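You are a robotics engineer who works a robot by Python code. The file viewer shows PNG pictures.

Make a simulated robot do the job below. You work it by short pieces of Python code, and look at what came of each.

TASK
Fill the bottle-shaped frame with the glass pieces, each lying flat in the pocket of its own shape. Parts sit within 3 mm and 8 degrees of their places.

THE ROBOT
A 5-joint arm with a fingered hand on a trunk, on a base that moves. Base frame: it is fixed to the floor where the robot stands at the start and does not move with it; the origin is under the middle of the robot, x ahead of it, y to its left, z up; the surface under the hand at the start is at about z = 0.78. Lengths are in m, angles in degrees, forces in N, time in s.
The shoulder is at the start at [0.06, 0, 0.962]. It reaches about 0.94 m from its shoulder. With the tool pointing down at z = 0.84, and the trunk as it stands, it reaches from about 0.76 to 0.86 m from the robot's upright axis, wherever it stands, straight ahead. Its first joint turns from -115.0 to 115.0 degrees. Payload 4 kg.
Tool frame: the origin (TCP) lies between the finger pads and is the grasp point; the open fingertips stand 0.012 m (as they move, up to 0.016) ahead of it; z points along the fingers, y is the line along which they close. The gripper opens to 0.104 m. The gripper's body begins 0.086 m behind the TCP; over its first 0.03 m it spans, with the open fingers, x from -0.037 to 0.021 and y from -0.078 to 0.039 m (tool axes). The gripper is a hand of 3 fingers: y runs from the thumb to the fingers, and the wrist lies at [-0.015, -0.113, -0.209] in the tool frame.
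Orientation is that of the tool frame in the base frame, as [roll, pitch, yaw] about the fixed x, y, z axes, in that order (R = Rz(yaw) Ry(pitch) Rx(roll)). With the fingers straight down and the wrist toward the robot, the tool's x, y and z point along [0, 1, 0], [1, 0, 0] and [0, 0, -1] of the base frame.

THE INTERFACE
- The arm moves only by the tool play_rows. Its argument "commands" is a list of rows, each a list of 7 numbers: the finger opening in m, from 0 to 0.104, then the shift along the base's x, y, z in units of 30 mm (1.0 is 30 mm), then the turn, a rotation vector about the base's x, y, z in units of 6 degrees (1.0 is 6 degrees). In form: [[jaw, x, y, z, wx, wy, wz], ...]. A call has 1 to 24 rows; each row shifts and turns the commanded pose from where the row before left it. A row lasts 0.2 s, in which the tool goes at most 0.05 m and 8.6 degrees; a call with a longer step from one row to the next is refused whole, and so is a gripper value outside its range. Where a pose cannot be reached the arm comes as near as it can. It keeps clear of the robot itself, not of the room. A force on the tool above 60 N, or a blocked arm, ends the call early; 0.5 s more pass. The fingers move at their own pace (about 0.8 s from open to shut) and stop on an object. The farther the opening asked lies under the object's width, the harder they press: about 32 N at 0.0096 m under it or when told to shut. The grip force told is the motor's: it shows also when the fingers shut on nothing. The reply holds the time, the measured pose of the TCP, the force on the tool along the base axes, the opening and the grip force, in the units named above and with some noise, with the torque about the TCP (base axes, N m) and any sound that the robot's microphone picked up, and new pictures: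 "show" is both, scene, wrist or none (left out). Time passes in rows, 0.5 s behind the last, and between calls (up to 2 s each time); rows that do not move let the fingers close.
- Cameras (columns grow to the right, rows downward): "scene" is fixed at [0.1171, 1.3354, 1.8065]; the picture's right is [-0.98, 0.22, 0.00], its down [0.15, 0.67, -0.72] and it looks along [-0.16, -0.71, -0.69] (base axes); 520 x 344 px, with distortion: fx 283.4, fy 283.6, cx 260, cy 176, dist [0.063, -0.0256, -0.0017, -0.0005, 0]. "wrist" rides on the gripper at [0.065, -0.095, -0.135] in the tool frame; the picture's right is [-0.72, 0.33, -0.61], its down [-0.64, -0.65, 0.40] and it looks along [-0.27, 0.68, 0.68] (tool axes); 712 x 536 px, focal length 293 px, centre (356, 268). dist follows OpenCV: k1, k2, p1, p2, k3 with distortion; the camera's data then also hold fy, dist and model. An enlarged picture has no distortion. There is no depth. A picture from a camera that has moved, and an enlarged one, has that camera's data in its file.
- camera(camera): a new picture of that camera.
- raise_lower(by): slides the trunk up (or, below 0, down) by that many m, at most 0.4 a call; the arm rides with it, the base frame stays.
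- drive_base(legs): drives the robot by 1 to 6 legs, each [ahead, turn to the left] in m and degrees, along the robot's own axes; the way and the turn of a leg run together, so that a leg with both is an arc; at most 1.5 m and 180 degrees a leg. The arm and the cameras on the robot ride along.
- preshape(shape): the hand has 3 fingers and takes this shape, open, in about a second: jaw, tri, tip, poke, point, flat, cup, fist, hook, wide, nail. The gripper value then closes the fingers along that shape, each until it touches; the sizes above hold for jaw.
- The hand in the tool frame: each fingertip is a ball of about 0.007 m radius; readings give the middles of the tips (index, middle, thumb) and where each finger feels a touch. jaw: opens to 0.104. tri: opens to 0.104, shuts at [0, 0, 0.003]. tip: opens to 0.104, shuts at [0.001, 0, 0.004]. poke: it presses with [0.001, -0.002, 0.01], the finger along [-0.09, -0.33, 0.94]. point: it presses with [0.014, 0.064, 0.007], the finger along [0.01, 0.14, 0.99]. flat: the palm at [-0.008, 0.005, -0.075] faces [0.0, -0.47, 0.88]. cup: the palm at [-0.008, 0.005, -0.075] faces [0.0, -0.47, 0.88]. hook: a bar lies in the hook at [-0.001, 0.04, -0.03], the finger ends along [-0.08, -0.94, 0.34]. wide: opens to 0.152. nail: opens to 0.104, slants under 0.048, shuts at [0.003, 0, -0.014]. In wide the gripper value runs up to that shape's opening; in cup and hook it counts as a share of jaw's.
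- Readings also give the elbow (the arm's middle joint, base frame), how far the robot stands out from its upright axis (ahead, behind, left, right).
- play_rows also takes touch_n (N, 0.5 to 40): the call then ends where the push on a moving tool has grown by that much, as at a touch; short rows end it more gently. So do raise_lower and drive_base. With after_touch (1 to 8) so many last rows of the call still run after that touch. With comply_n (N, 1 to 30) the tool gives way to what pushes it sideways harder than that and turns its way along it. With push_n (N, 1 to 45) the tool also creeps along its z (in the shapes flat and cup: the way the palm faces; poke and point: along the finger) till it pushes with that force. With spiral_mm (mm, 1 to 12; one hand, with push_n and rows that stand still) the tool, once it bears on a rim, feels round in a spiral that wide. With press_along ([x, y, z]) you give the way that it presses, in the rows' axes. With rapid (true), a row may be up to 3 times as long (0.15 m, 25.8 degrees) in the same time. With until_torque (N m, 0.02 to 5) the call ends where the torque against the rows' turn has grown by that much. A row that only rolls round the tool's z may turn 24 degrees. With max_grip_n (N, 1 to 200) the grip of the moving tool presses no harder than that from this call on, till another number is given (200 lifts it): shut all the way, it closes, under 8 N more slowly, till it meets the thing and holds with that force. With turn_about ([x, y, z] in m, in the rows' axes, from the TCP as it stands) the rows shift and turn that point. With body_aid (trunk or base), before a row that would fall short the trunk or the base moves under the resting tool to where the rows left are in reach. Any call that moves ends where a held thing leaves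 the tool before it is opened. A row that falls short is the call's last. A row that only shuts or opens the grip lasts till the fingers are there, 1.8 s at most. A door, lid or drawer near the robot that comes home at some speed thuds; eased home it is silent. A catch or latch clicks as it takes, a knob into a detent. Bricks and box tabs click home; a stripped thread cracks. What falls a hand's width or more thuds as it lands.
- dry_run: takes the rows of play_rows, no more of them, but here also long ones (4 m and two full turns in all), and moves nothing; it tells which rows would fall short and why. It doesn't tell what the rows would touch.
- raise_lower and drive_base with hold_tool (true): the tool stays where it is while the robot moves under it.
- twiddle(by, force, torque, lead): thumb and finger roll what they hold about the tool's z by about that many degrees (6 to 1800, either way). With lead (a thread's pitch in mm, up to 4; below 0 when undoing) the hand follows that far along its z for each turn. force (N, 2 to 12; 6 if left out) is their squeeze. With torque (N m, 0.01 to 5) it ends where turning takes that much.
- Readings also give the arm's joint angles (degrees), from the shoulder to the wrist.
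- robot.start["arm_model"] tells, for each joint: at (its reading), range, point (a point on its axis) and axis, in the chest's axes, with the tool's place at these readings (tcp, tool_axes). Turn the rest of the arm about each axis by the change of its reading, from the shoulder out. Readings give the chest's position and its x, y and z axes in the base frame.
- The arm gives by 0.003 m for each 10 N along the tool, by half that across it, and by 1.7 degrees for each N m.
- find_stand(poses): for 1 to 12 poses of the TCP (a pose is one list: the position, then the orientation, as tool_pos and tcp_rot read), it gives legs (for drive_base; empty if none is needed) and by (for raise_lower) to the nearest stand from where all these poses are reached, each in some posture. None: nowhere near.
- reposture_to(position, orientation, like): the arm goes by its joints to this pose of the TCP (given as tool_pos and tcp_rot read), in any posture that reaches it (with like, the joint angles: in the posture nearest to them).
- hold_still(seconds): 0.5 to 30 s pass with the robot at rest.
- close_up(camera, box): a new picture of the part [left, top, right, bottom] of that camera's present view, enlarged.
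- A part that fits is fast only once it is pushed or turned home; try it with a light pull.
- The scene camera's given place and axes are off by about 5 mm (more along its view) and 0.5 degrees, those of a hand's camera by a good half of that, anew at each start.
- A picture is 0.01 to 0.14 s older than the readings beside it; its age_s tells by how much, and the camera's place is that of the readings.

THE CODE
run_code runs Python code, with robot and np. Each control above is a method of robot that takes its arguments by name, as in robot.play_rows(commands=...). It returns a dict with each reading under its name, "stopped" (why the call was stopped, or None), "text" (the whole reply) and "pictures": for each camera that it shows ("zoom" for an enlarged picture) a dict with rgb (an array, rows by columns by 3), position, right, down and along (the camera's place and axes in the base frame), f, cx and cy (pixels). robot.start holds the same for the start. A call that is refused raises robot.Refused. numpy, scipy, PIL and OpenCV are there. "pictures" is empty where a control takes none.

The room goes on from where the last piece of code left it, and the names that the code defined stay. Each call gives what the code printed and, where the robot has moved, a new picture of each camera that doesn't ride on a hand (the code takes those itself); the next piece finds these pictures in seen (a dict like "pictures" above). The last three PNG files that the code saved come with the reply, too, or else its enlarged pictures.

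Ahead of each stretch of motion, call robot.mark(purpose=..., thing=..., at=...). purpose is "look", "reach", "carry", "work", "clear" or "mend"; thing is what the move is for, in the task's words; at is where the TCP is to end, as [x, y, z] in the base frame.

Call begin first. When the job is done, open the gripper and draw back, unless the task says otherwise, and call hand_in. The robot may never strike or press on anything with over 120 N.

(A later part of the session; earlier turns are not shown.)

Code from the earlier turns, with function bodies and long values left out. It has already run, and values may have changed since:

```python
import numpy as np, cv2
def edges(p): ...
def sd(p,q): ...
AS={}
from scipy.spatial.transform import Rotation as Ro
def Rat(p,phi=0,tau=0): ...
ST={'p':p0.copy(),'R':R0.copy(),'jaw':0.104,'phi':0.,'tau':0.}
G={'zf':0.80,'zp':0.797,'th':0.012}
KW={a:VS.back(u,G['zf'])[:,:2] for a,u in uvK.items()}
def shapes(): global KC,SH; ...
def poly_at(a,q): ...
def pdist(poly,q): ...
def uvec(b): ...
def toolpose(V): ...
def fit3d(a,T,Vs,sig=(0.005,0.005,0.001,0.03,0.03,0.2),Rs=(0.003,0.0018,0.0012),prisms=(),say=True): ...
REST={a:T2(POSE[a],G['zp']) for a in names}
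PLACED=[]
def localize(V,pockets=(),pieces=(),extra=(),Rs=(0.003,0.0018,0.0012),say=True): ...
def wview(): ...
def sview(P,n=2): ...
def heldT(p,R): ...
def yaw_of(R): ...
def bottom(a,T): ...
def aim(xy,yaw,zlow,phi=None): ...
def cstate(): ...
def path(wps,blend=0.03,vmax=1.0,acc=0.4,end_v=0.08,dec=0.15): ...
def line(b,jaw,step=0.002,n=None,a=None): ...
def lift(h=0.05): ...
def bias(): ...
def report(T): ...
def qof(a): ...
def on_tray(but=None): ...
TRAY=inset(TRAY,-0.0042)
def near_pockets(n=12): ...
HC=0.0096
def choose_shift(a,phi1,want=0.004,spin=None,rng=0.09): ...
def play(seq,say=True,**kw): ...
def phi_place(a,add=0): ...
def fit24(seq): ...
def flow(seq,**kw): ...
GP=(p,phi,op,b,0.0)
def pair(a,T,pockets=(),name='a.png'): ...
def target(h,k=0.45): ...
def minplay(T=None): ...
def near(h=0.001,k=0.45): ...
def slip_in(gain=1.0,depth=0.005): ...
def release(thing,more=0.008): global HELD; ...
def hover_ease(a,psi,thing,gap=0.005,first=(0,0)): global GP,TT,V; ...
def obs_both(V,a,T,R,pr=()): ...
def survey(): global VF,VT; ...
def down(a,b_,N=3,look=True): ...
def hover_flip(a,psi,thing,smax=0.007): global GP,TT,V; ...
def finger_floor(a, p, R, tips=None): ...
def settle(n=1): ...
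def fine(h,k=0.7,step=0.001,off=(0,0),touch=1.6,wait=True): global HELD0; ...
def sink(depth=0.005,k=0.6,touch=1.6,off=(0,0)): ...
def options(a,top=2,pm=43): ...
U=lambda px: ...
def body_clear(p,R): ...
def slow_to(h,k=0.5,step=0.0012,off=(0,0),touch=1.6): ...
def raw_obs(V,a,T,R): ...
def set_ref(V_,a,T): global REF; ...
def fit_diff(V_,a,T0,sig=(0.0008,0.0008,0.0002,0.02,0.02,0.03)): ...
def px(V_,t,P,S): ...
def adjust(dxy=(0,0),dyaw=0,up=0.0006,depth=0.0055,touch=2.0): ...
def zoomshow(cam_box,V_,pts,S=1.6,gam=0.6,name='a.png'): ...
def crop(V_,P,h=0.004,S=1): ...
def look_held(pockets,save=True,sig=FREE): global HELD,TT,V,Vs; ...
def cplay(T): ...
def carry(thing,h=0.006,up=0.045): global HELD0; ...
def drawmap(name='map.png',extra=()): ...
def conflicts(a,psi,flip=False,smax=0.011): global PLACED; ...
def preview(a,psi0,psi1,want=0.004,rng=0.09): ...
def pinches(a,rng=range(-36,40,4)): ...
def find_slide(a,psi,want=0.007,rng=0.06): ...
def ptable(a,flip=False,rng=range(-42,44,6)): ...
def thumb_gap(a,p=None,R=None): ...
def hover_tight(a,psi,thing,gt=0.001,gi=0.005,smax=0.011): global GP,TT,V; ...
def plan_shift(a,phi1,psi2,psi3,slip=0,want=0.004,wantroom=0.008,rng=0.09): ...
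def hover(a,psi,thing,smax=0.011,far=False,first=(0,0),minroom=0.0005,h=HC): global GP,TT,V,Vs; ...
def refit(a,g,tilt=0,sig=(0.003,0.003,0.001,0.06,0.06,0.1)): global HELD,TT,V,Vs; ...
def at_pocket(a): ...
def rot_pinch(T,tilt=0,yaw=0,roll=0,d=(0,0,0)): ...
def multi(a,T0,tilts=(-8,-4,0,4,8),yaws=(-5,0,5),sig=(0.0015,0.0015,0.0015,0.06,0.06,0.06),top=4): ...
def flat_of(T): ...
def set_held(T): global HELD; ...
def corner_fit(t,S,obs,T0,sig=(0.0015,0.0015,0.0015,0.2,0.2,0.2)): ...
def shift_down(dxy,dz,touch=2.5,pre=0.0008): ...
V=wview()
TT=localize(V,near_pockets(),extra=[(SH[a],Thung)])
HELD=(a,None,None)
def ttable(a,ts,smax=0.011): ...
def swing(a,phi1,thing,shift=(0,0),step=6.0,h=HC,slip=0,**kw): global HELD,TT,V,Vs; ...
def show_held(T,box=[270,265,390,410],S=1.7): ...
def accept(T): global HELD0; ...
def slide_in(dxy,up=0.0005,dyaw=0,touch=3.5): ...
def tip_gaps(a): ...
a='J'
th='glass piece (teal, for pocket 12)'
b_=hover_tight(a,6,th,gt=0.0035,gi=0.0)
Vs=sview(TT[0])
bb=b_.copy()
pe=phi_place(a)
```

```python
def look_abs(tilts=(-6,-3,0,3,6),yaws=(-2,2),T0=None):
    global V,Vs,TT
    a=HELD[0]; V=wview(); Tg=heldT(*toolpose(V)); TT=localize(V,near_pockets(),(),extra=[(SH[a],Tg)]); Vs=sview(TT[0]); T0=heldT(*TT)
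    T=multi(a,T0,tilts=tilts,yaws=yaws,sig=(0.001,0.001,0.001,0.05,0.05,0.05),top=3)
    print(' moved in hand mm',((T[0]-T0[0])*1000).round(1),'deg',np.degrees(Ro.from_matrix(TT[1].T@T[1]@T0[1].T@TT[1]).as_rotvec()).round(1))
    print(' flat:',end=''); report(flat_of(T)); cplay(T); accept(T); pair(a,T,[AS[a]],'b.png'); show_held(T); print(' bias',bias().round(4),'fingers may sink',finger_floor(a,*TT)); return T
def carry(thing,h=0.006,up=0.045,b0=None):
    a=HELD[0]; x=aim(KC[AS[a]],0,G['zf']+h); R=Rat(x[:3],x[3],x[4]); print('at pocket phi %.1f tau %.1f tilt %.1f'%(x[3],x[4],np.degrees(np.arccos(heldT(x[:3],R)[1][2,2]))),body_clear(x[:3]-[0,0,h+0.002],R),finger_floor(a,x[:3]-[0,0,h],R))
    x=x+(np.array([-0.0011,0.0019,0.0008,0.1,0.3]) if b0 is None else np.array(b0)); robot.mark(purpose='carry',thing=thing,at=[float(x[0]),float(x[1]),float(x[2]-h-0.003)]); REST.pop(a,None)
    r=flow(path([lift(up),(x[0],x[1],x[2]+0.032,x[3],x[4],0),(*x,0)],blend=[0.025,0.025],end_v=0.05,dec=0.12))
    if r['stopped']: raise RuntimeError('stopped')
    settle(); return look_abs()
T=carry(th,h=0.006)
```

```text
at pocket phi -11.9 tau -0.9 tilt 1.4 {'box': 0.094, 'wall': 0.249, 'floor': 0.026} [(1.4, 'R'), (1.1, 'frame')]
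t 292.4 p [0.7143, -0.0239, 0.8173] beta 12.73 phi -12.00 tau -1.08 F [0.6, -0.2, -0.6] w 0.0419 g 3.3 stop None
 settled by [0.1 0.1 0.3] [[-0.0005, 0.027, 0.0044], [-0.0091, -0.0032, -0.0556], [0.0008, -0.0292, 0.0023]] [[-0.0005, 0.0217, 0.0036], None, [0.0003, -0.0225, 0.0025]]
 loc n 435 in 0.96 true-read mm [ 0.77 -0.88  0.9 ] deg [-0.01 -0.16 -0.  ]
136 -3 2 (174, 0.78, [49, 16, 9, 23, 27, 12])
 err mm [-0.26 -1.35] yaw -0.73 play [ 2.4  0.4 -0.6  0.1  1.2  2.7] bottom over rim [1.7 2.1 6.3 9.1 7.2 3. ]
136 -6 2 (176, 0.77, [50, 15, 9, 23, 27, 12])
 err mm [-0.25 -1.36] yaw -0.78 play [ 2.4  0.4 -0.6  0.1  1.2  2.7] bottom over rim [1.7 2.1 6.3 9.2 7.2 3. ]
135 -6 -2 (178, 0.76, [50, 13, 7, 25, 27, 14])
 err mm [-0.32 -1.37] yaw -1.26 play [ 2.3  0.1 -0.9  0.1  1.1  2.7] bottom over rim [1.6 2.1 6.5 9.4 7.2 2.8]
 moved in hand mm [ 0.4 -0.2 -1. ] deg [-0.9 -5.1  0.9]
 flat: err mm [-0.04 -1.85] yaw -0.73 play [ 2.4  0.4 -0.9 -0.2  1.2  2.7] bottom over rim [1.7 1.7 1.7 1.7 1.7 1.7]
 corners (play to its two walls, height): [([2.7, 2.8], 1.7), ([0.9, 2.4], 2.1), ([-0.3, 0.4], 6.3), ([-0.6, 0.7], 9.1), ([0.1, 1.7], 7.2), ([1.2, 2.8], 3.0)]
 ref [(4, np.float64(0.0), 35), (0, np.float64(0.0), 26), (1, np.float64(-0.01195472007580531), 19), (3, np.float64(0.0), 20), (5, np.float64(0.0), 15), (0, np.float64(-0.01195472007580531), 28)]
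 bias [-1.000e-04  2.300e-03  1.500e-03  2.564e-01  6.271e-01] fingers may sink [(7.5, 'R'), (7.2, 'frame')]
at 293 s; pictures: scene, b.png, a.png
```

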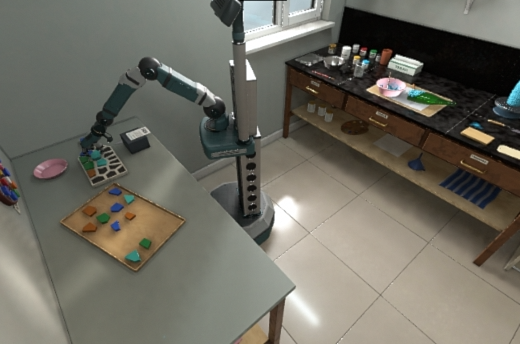

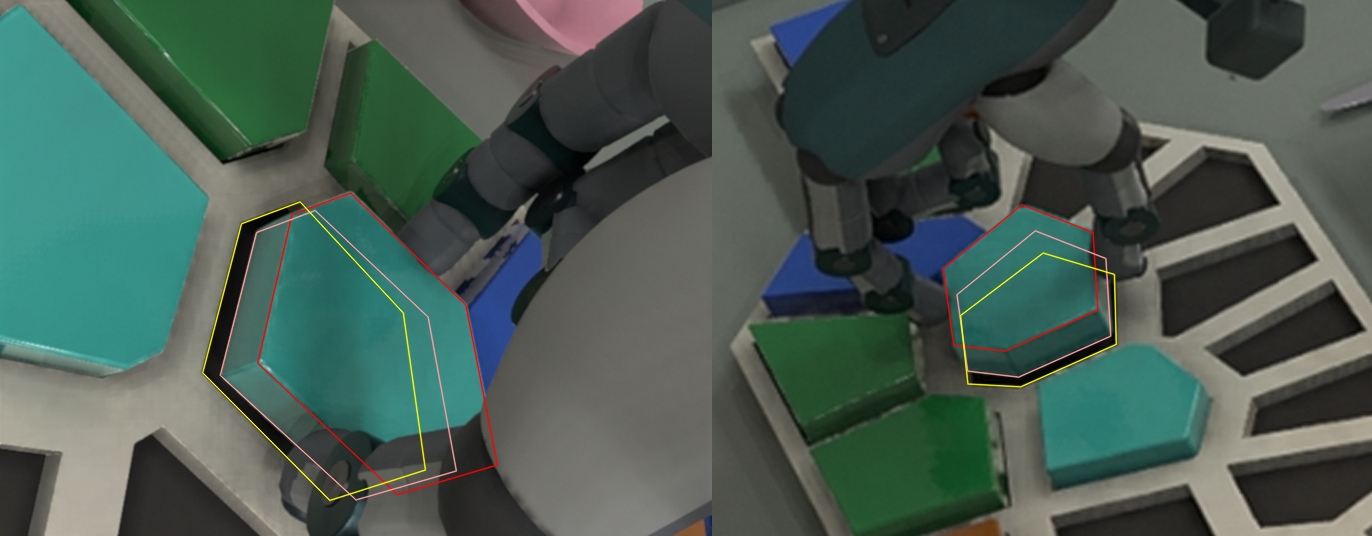

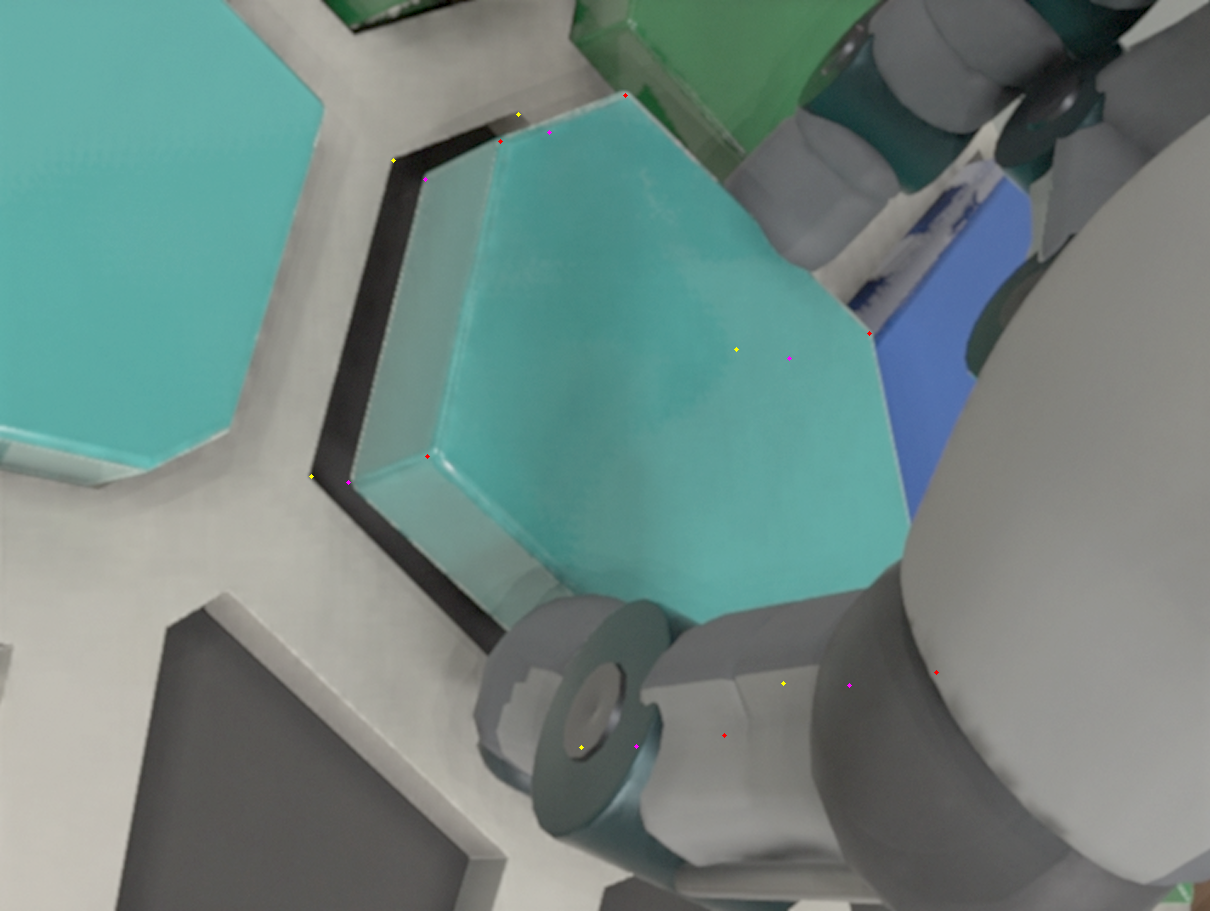

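```python
def put(dxy,dz,dyaw=0,touch=3,pre=0.0005,step=0.0012):
    a=HELD[0]; T=heldT(*TT); cb=(T[0]+T[1]@[0,0,-G['th']*0.75]); z=bottom(a,T)[:,2].min(); y=yaw_of(T[1])
    d=aim(cb[:2]+dxy,y+dyaw,z)-aim(cb[:2],y,z); d[4]=0; d[2]=-pre; c=cstate()+d; c2=c.copy(); c2[2]-=dz-pre
    r=play(line(c,0,n=3)+line(c2,0,step,a=c),touch_n=touch); print(r.get('touch')); settle()
    T=look_held(near_pockets()); print(' flat:',end=''); report(flat_of(T)); cplay(T); print(' bias',bias().round(4),'fingers may sink',finger_floor(a,*TT),ST['r'].get('mean force')); return T
T=put([-0.0003,0.0016],0.0072,0.5)
```

```text
t 295.0 p [0.7152, -0.0226, 0.8119] beta 13.05 phi -12.10 tau -1.17 F [0.5, -0.7, -0.1] w 0.0424 g 4.1 stop None
[[0.0006, 0.0226, 0.004], None, [-0.0001, -0.0238, 0.0037]]
 settled by [-0.1  0.   0. ] [[-0.0005, 0.027, 0.0044], [-0.0091, -0.0032, -0.0556], [0.0001, -0.0286, 0.003]] [[0.0006, 0.0226, 0.0046], None, [0.0002, -0.0231, 0.0034]]
 loc n 447 in 0.90 true-read mm [ 0.08 -0.58 -0.24] deg [-0.03 -0.25 -0.03]
 edges (no., z, n, mm since pick): [(4, np.float64(0.0), 17, -0.36), (5, np.float64(0.0), 8, -0.05)] in 0.76
 since pick: mm [-0.26  0.03 -0.07] deg [-0.2  5.6  1.8]
 err mm [-0.27  0.76] yaw -2.07 play [-0.2  0.4  0.6  1.3  0.2  0. ] bottom over rim [-2.  -2.8 -2.2 -1.2 -0.7 -1.4]
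 flat: err mm [-0.14  0.72] yaw -2.07 play [-0.2  0.4  0.6  1.3  0.2  0. ] bottom over rim [-2.8 -2.8 -2.8 -2.8 -2.8 -2.8]
 corners (play to its two walls, height): [([0.0, 0.9], -2.0), ([-0.2, 1.8], -2.8), ([0.4, 1.7], -2.2), ([0.6, 2.5], -1.2), ([1.3, 1.5], -0.7), ([0.2, 0.6], -1.4)]
 bias [-4.000e-04  2.500e-03  1.100e-03  1.192e-01  6.122e-01] fingers may sink [(0.5, 'R'), (-0.1, 'frame')] [0.88, -0.64, 0.17]
at 296 s; pictures: scene, a.png
```

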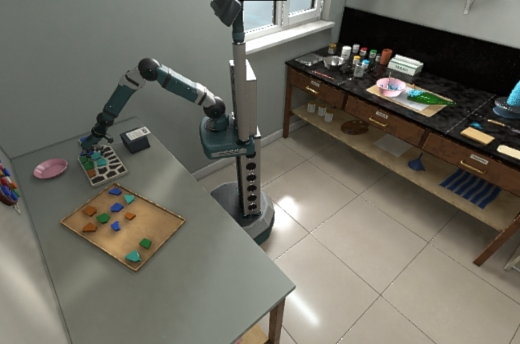

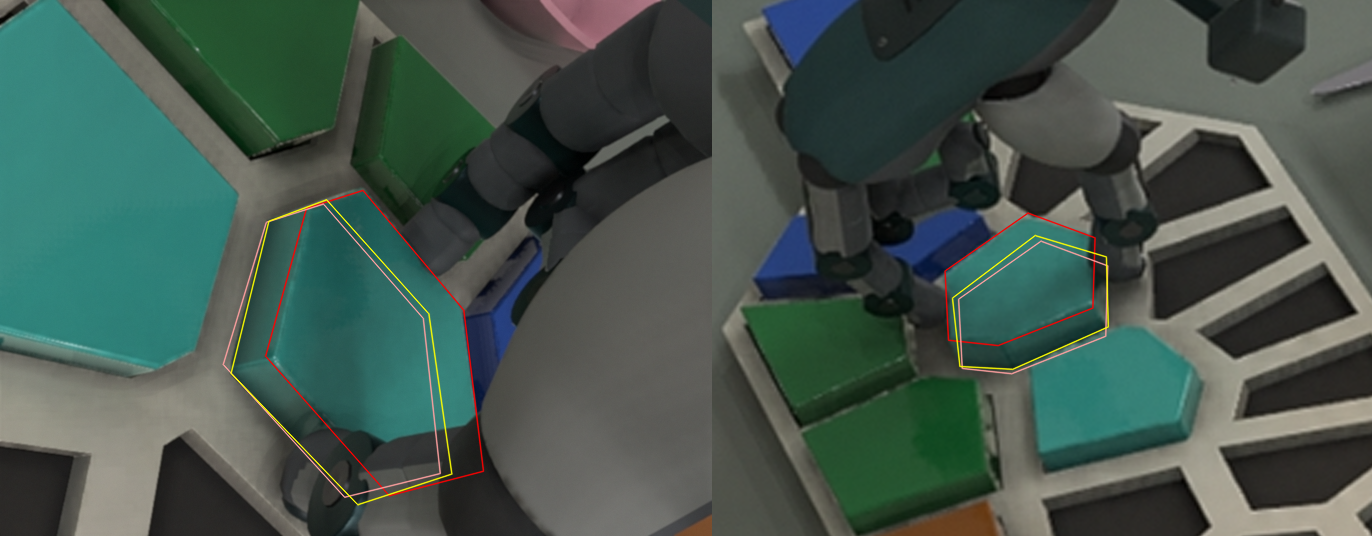

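```python
T=look_abs(tilts=(-3,0,3),yaws=(0,2))
```

```text
loc n 443 in 0.91 true-read mm [ 0.08 -0.57 -0.24] deg [-0.03 -0.24 -0.03]
99 0 0 (128, 0.77, [28, 9, 13, 19, 27, 2])
 err mm [-0.46  1.18] yaw -0.86 play [-0.5  0.6  1.4  1.9  0.8 -0.2] bottom over rim [-0.9 -1.5 -2.  -2.  -1.2 -0.8]
99 3 0 (128, 0.77, [28, 9, 13, 19, 28, 2])
 err mm [-0.46  1.16] yaw -0.81 play [-0.4  0.6  1.4  1.9  0.8 -0.1] bottom over rim [-0.9 -1.5 -2.1 -2.  -1.3 -0.8]
98 0 2 (127, 0.77, [28, 9, 13, 19, 27, 2])
 err mm [-0.47  1.18] yaw -0.75 play [-0.4  0.6  1.5  2.   0.8 -0.2] bottom over rim [-0.9 -1.5 -2.  -2.  -1.2 -0.8]
 moved in hand mm [-0.   0.2  0.3] deg [ 0.5  1.8 -1.3]
 flat: err mm [-0.41  1.23] yaw -0.86 play [-0.5  0.6  1.4  1.9  0.8 -0.2] bottom over rim [-2. -2. -2. -2. -2. -2.]
 corners (play to its two walls, height): [([-0.2, -0.0], -0.9), ([-0.5, 1.1], -1.5), ([0.6, 1.9], -2.0), ([1.4, 2.5], -2.0), ([1.3, 1.9], -1.2), ([0.1, 0.8], -0.8)]
 ref [(4, np.float64(0.0), 35), (0, np.float64(0.0), 22), (5, np.float64(-0.01195472007580531), 15), (1, np.float64(-0.01195472007580531), 19), (3, np.float64(0.0), 22), (0, np.float64(-0.01195472007580531), 28)]
 bias [-4.000e-04  2.400e-03  1.100e-03  1.215e-01  6.086e-01] fingers may sink [(0.5, 'R'), (-0.1, 'frame')]
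at 296 s; pictures: b.png, a.png
```

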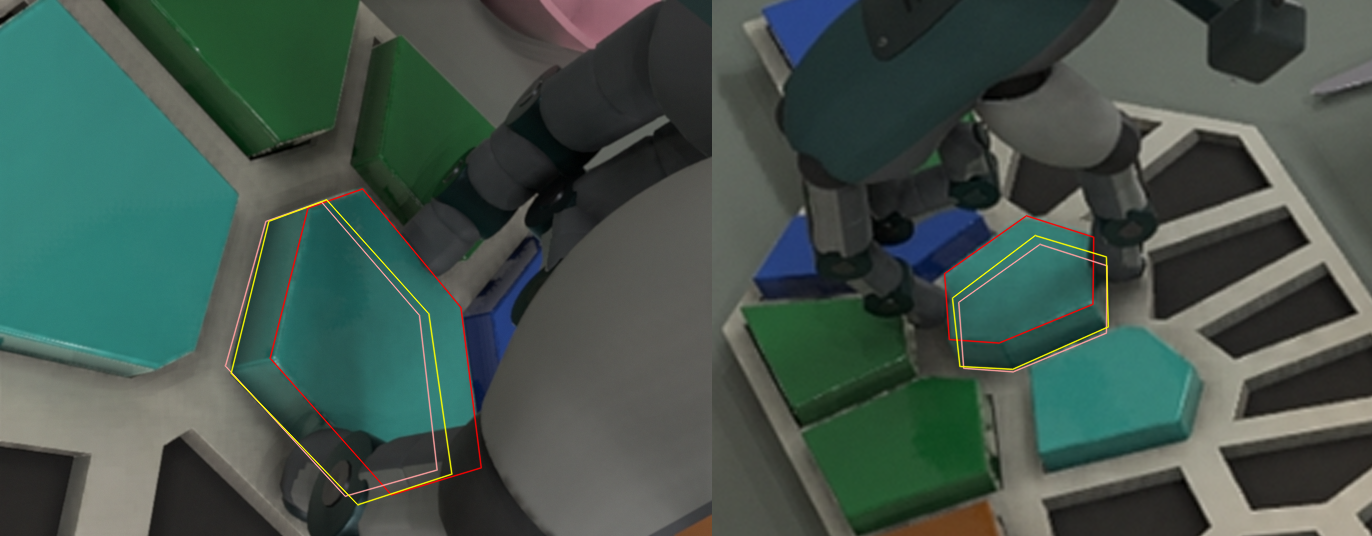

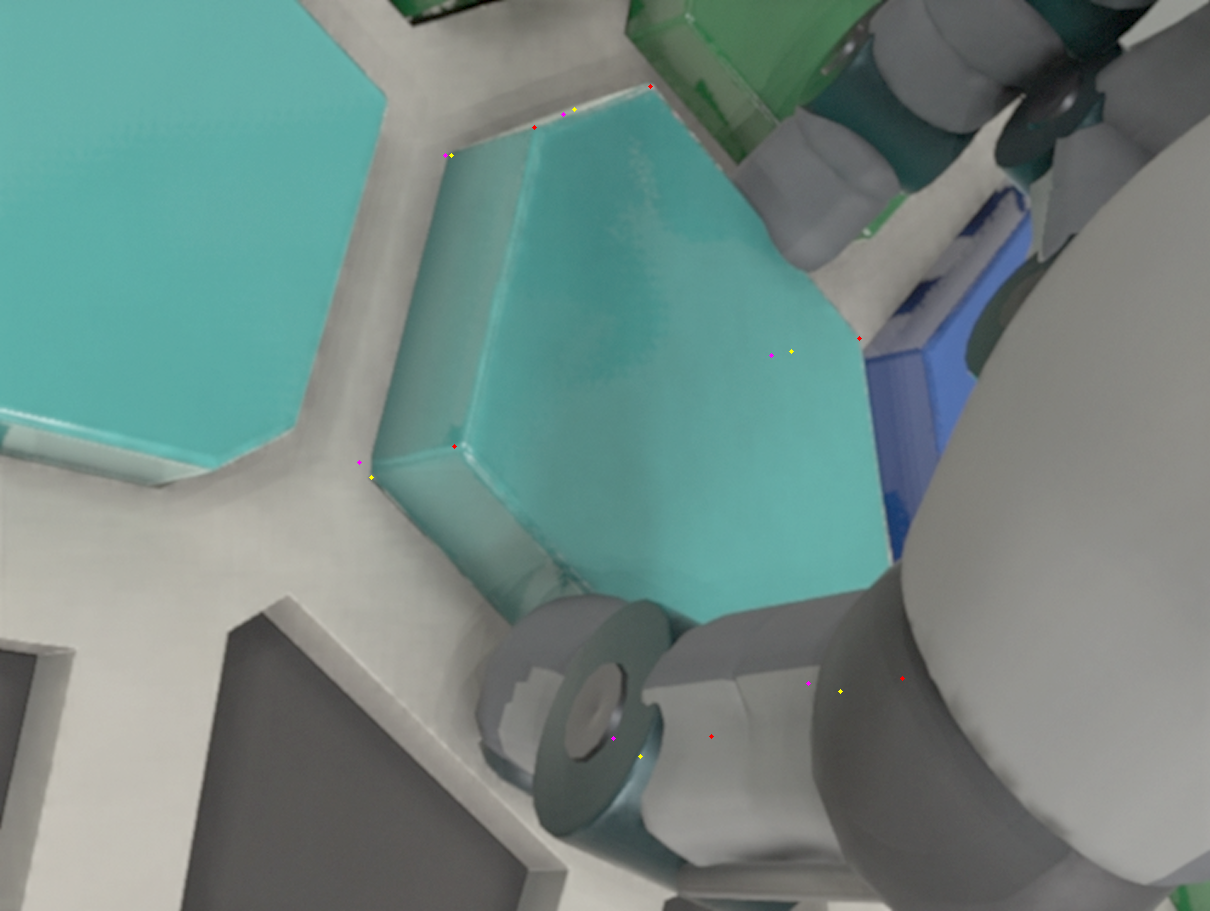

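```python
release(th,more=0.006)
```

```text
t 296.6 p [0.7149, -0.0224, 0.8116] beta 13.11 phi -12.10 tau -0.98 F [-0.2, -0.3, 0.0] w 0.0456 g 0.0 stop None
[[0.0042, 0.0375, 0.0059], None, None]
 loc n 437 in 0.91 true-read mm [ 0.1  -0.61 -0.19] deg [-0.03 -0.22 -0.02]
 seat J 135 d mm [-0.8  0.1] yaw 0.7 top over rim [11.9 11.1  8.7  7.4  9.  11.4] (128, 0.9, [12, 19, 15, 31, 36, 2])
 seat J 45 d mm [-0.6 -0.1] yaw -0.4 top over rim [10.7  9.7  7.9  7.4  8.9 10.6] (141, 0.78, [16, 15, 12, 26, 38, 3])
 seat J None d mm [-0.1 -0.4] yaw -0.2 top over rim [9.1 9.2 8.2 7.4 7.8 8.8] (115, 0.83, [15, 13, 14, 32, 15, 6])
at 297 s; pictures: scene, a.png
```

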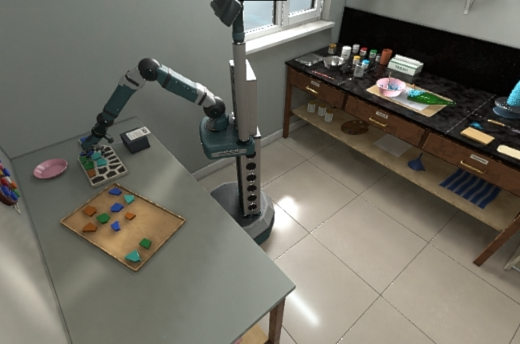

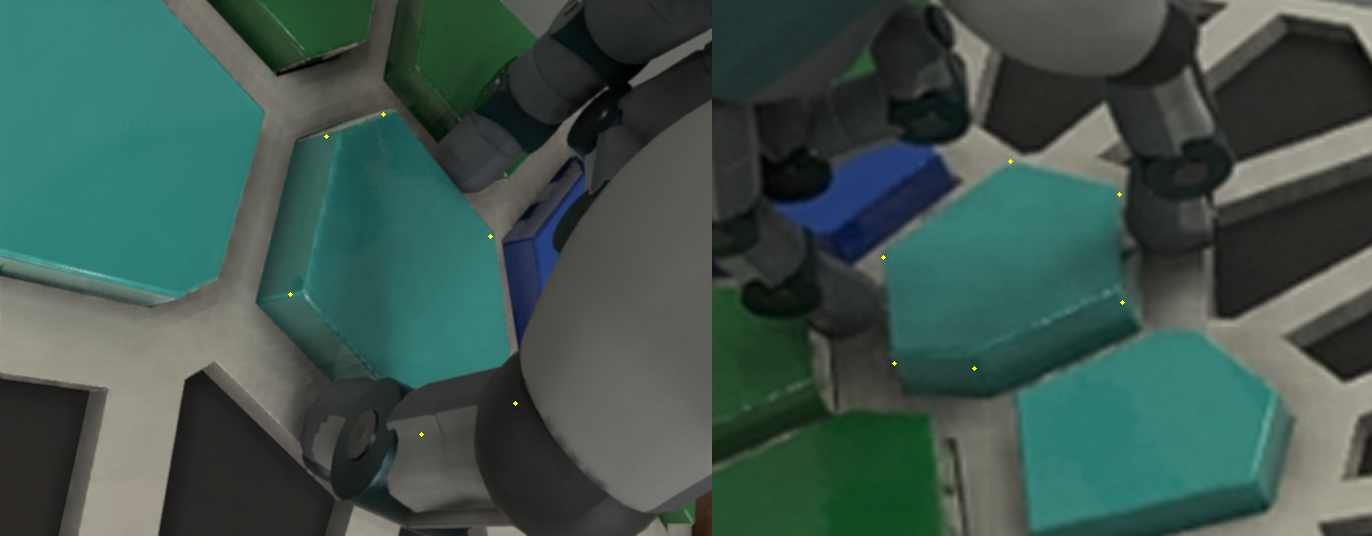

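```python
HELD=('J',None,None); T=REST['J']
T,info=fit3d('J',T,[V,Vs],sig=(0.002,0.002,0.001,0.06,0.06,0.06),Rs=(0.0016,0.0012)); report(T); cplay(T); report(flat_of(T)); Thung=T
t=show_held(T,[275,275,375,385],1.8); HELD=None
top=np.c_[SH['J'],np.zeros(6)]@T[1].T+T[0]; tips=[TT[0]+TT[1]@np.array(x) for x in ST['r']['fingertips'][::2]]
print(ST['r']['fingertips'],[ (round(pdist(top[:,:2],x[:2])*1000,1),round((x[2]-G['zf'])*1000,1)) for x in tips]); print(edges(KW[12])[1].round(2))
```

```text
fit J p [ 0.7138 -0.0257  0.8091] yaw 0.67 tilt x 3.84 y 0.17 (122, 0.83, [9, 7, 15, 29, 37, 4])
 err mm [-0.86  0.53] yaw 0.67 play [-0.2  0.   1.1  1.9  1.5  0.5] bottom over rim [-0.1 -1.  -3.5 -4.7 -2.9 -0.5]
 corners (play to its two walls, height): [([-0.2, 0.7], -0.1), ([0.0, 0.1], -1.0), ([0.5, 1.1], -3.5), ([1.5, 1.9], -4.7), ([1.5, 2.2], -2.9), ([0.5, 2.0], -0.5)]
 err mm [-0.88  0.81] yaw 0.67 play [-0.3  0.   1.1  1.9  1.5  0.4] bottom over rim [-4.7 -4.7 -4.7 -4.7 -4.7 -4.7]
[[0.0002, 0.0292, 0.0038], [-0.0091, -0.0032, -0.0556], [0.0009, -0.0316, 0.003]] [(np.float64(9.1), np.float64(8.9)), (np.float64(7.9), np.float64(8.2))]
[[-0.51  0.86]
 [-0.99 -0.17]
 [-0.56 -0.83]
 [ 0.81 -0.59]
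 [ 0.97  0.23]
 [ 0.3   0.95]]
at 297 s; pictures: a.png
```

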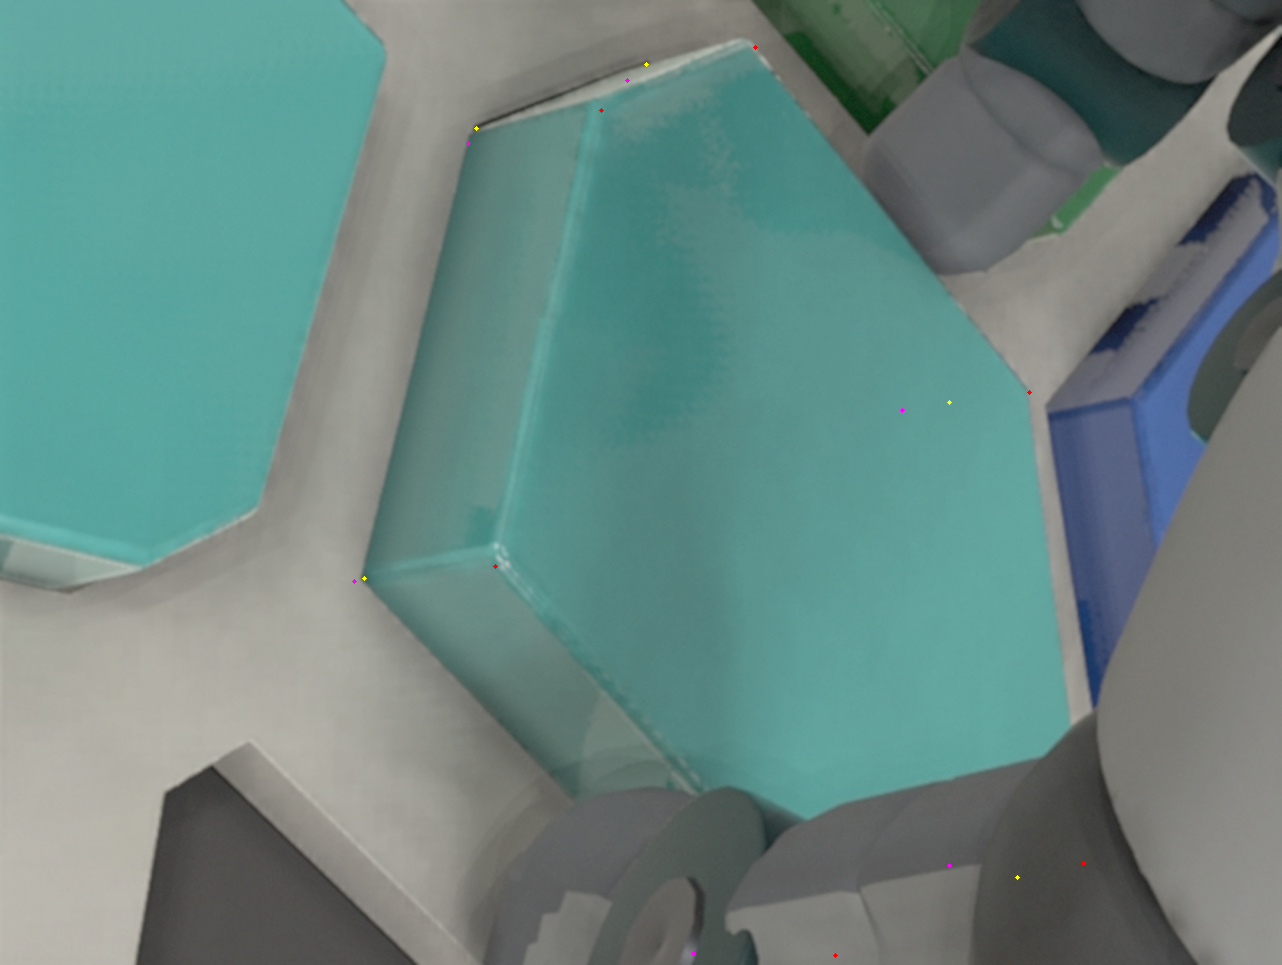

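```python
PLACED.remove('J'); robot.mark(purpose='mend',thing=th,at=[0.7157,-0.0238,0.8116])
c=cstate(); c2=c.copy(); c2[:3]+=[0.0005,-0.0016,-0.0002]
r=play(line(c,0.0,n=1)+line(c2,0.0,n=3,a=c),max_grip_n=3); print(r['fingertips'],r.get('touch')); settle()
V=wview(); TT=localize(V,near_pockets(),extra=[(SH[a],Thung)]); HELD=(a,None,None); set_held((Thung[0]+[0.0008,-0.0008,0],Thung[1])); T=look_abs(tilts=(-3,0),yaws=(-1,1)); print(ST['r'].get('mean force'))
```

```text
t 298.1 p [0.7136, -0.0235, 0.8121] beta 13.11 phi -12.20 tau -0.98 F [0.0, 0.4, -0.3] w 0.0408 g 2.8 stop None
[[-0.0007, 0.0265, 0.0037], [-0.0093, -0.005, -0.0527], [0.0001, -0.0294, 0.0036]] [[-0.0013, 0.0222, 0.0038], None, [0.001, -0.023, 0.0025]]
 settled by [ 0.  -0.1  0. ] [[-0.0007, 0.0265, 0.0037], [-0.0093, -0.005, -0.0527], [0.0001, -0.0294, 0.0036]] [[-0.0011, 0.0224, 0.0044], None, [0.0006, -0.0231, 0.0032]]
 loc n 451 in 0.92 true-read mm [ 1.48 -0.24 -0.22] deg [ 0.03 -0.14 -0.04]
 loc n 447 in 0.93 true-read mm [ 1.47 -0.24 -0.21] deg [ 0.03 -0.16 -0.05]
108 -3 1 (139, 0.78, [22, 16, 15, 28, 26, 2])
 err mm [-0.65 -0.19] yaw -0.79 play [0.6 0.1 0.3 1.4 1.3 1.2] bottom over rim [-1.1 -1.8 -3.4 -3.9 -2.7 -1.2]
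108 0 1 (144, 0.75, [22, 16, 14, 27, 28, 1])
 err mm [-0.59 -0.28] yaw -0.93 play [0.6 0.2 0.2 1.3 1.2 1.2] bottom over rim [-1.1 -1.9 -3.5 -4.  -2.8 -1.2]
107 -3 -1 (136, 0.79, [22, 15, 15, 28, 26, 2])
 err mm [-0.69 -0.13] yaw -0.79 play [0.5 0.1 0.3 1.5 1.4 1.1] bottom over rim [-1.1 -1.8 -3.3 -3.9 -2.7 -1.2]
 moved in hand mm [-0.7  0.3 -0.2] deg [ 0.3 -1.5  1.4]
 flat: err mm [-0.63 -0.03] yaw -0.79 play [0.5 0.1 0.3 1.4 1.3 1.1] bottom over rim [-3.9 -3.9 -3.9 -3.9 -3.9 -3.9]
 corners (play to its two walls, height): [([1.0, 1.2], -1.1), ([0.6, 0.6], -1.8), ([0.1, 0.7], -3.4), ([0.3, 1.9], -3.9), ([1.4, 1.8], -2.7), ([1.3, 1.4], -1.2)]
 ref [(4, np.float64(0.0), 35), (0, np.float64(0.0), 12), (1, np.float64(-0.01195472007580531), 19), (3, np.float64(0.0), 22), (0, np.float64(-0.01195472007580531), 28)]
 bias [2.000e-04 1.500e-03 7.000e-04 1.458e-01 5.353e-01] fingers may sink [(1.9, 'R'), (-0.5, 'frame')]
[0.21, 0.18, -0.22]
at 299 s; pictures: scene, b.png, a.png
```

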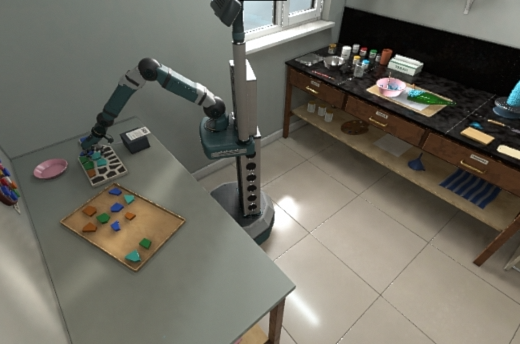

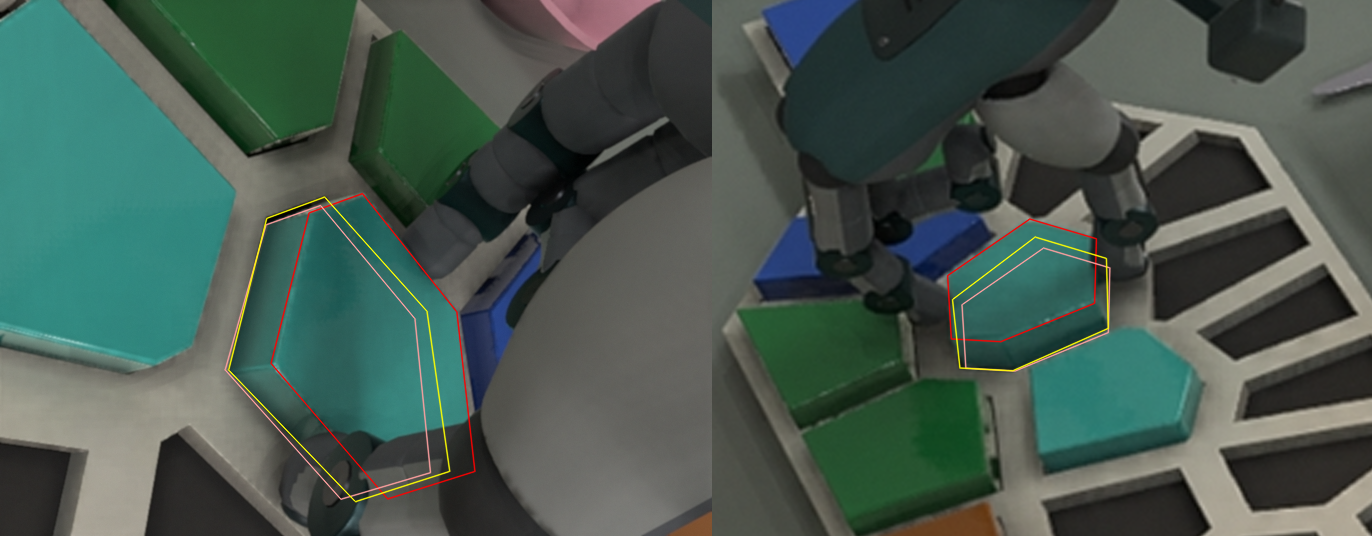

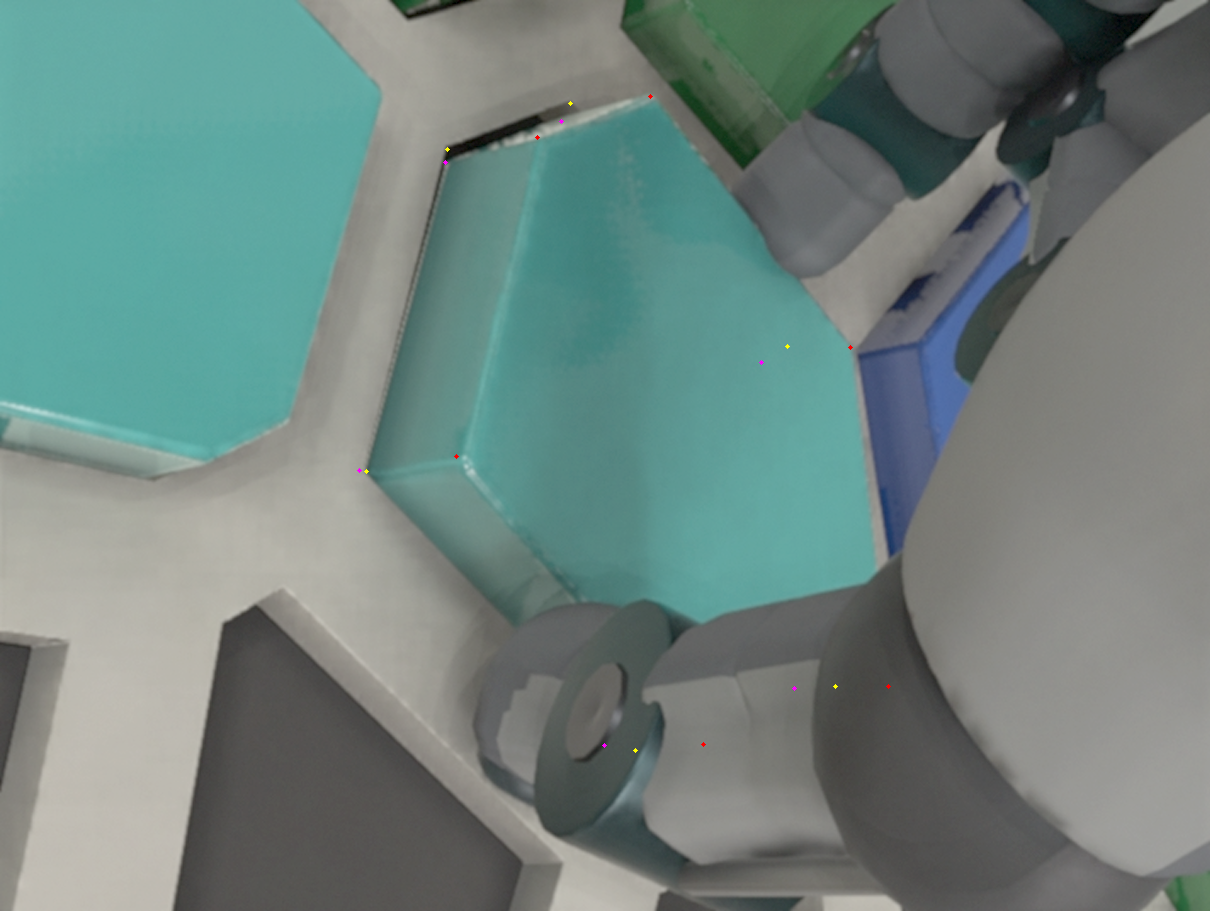

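```python
release(th,more=0.006)
```

```text
t 299.7 p [0.7135, -0.0237, 0.8124] beta 13.01 phi -12.20 tau -0.98 F [0.6, 0.0, -0.4] w 0.0461 g 0.0 stop None
None
 loc n 451 in 0.92 true-read mm [ 1.47 -0.32 -0.18] deg [ 0.03 -0.17  0.04]
 seat J None d mm [-0.7 -0.2] yaw -0.5 top over rim [7.3 6.9 7.3 8.  8.2 7.7] (144, 0.95, [29, 14, 15, 32, 37, 10])
 seat J 180 d mm [-0.6 -0.3] yaw -0.1 top over rim [8.1 8.1 7.9 7.7 7.9 8.1] (120, 0.97, [3, 15, 14, 32, 38, 14])
at 300 s; pictures: scene, a.png
```

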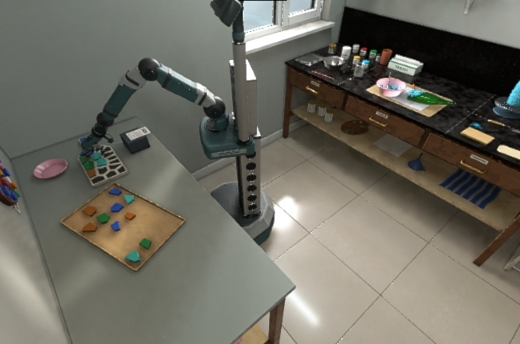

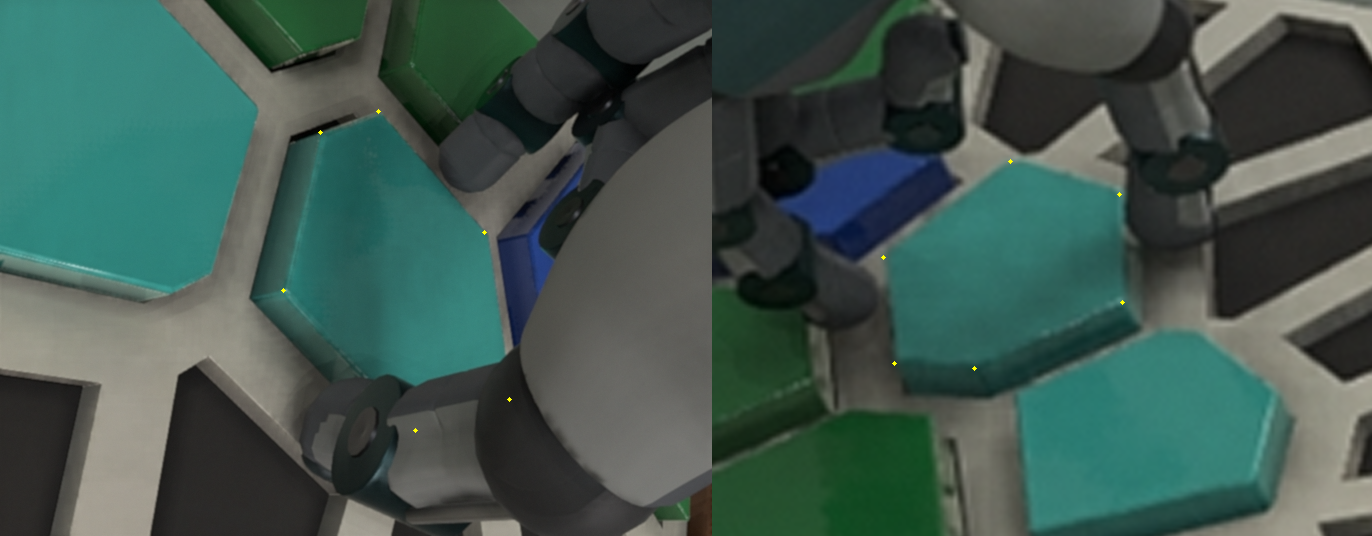

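```python
survey(); a='M'; th='glass piece (teal, for pocket 17)'
b_=hover_tight(a,-15,th,gt=0.004,gi=0.002); tip_gaps(a); Vs=sview(TT[0]); pair(a,REST[a])
```

```text
no edges B
survey: doubtful [('B', 'placed', 0.0, None), ('P', 'placed', 1.4, (7, 0.57, [2, 2, 0, 0]))] frame edges 707 median off mm 0.14
M phi 11.6 w 0.0366 ang 18 s 0.000 [(1.2, 'rim'), (10.9, 'N')]
t 304.6 p [0.4725, 0.6412, 0.812] beta 40.30 phi 11.80 tau 0.00 F [1.1, -0.4, -0.7] w 0.0429 g 0.1 stop None
 settled by [ 0.1 -0.1  0.2] [[-0.0002, 0.0294, 0.004], [-0.0091, -0.0041, -0.0476], [-0.0001, -0.0291, 0.003]] None
 loc n 171 in 0.73 true-read mm [-1.33  0.69  1.34] deg [ 0.04 -0.11 -0.04]
 bias [-0.0004  0.002  -0.0004 -0.1145  0.2078]
 fit M p [0.471  0.645  0.7983] yaw 57.02 tilt x 0.00 y -0.00 (154, 0.95, [45, 2, 28, 22, 50])
 piece moved [-0.1  0.  -0. ]
 thumb centre to piece, to rim, index centre to piece [11.  58.6  9.2]
['index: piece 9.2, rim 10.7', 'thumb: piece 11.0, N 21.5']
at 305 s; pictures: scene, a.png
```

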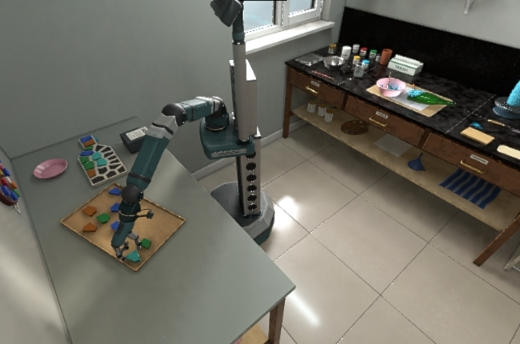

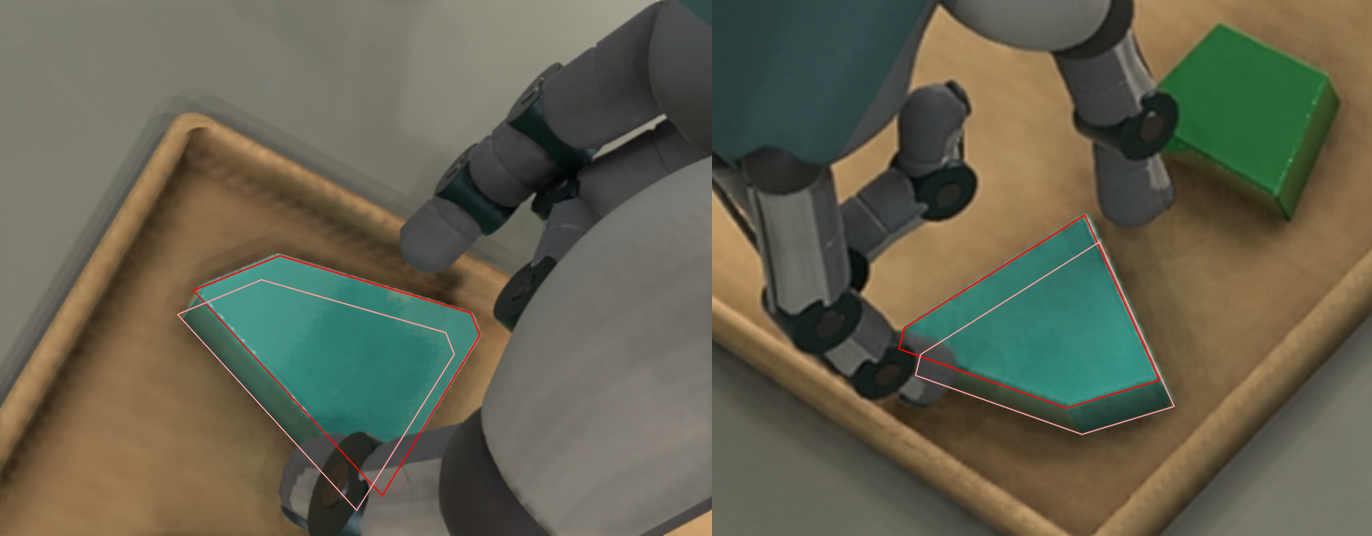

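```python
p_,phi_,op_,bb_,sh_=GP; GP=(p_-np.r_[0.0018*uvec(bb_),0]+[0,0,0.0005],phi_,op_,bb_,0.0)
down(a,b_,N=4); pe=phi_place(a); print(pe); d,cl=choose_shift(a,pe-7,want=0.003)
```

```text
t 306.1 p [0.4703, 0.6431, 0.8006] beta 40.48 phi 11.60 tau -0.10 F [0.0, 0.3, 0.1] w 0.0429 g 0.1 stop None
t 307.1 p [0.4702, 0.643, 0.8003] beta 40.48 phi 11.60 tau -0.10 F [0.3, -0.1, 1.2] w 0.0341 g 2.9 stop None
[[0.0009, 0.0239, 0.0043], [-0.0092, -0.0042, -0.0513], [0.0, -0.0252, 0.0034]] [[-0.0022, 0.0192, 0.0037], None, [-0.0025, -0.0188, 0.0028]]
 loc n 84 in 0.82 true-read mm [-0.7  -0.16 -1.09] deg [0.11 0.12 0.01]
 fit M p [0.4695 0.643  0.7982] yaw 56.67 tilt x 0.00 y -0.00 (143, 0.7, [35, 0, 3, 22, 40])
  score 0.67
 in hand mm [-0.1  0.1  1. ] tips over floor [8.9, 9.5] need 10.3 bias [-0.0003  0.0009  0.0007 -0.1092  0.0765]
3.933176713625461
 slide mm [0. 0.] clear 0.0070 margin 0.0040
at 307 s; pictures: scene, a.png
```

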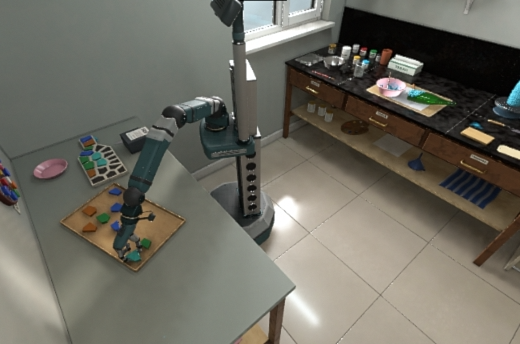

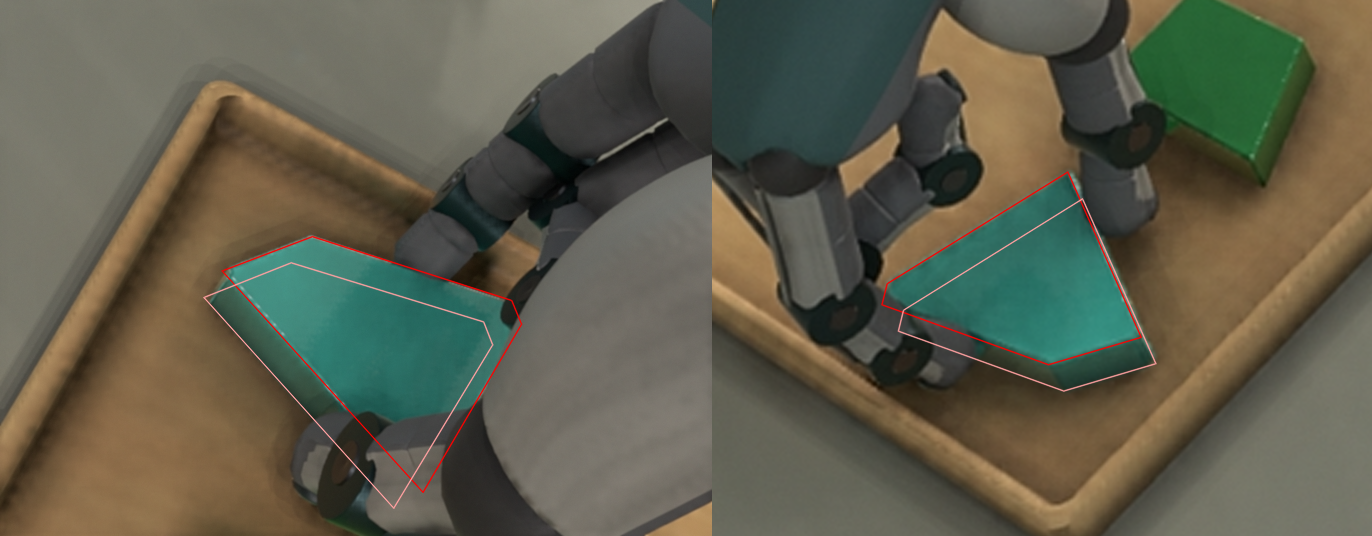

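```python
swing(a,pe-8,th,np.zeros(2),h=HC-0.0003); print(phi_place(a)); at_pocket(a)
```

```text
t 308.9 p [0.4685, 0.6423, 0.7989] beta 62.21 phi -4.10 tau -0.10 F [-0.1, 0.0, -0.8] w 0.0342 g 4.7 stop None
[[0.0009, 0.0239, 0.0043], [-0.008, -0.0032, -0.0538], [0.0, -0.0252, 0.0034]] [[-0.0011, 0.019, 0.0048], None, [-0.0019, -0.0197, 0.0027]]
 loc n 73 in 0.93 true-read mm [-0.38  1.01 -0.48] deg [-0.03  0.06 -0.07]
 fit p [0.4686 0.6427 0.7981] yaw 77.62 tilt x -0.69 y 0.73 (146, 0.88, [26, 0, 29, 22, 51]) [128, 127, 128, 127] turned 20.9 of 21.7
 in hand mm [-0.7 -0.3  0.4] tips over floor [7.7, 8.7] bottom [ 0.1 -0.7 -0.8 -0.3  0.1] need -10.6
3.482360472399546
at pocket [ 0.718  -0.1088  0.8153  3.5807 -1.0024] [1.3 0.  0.5 6.8 8.4] [(3.5, 'P'), (3.2, 'frame')]
at 309 s; pictures: scene, a.png
```

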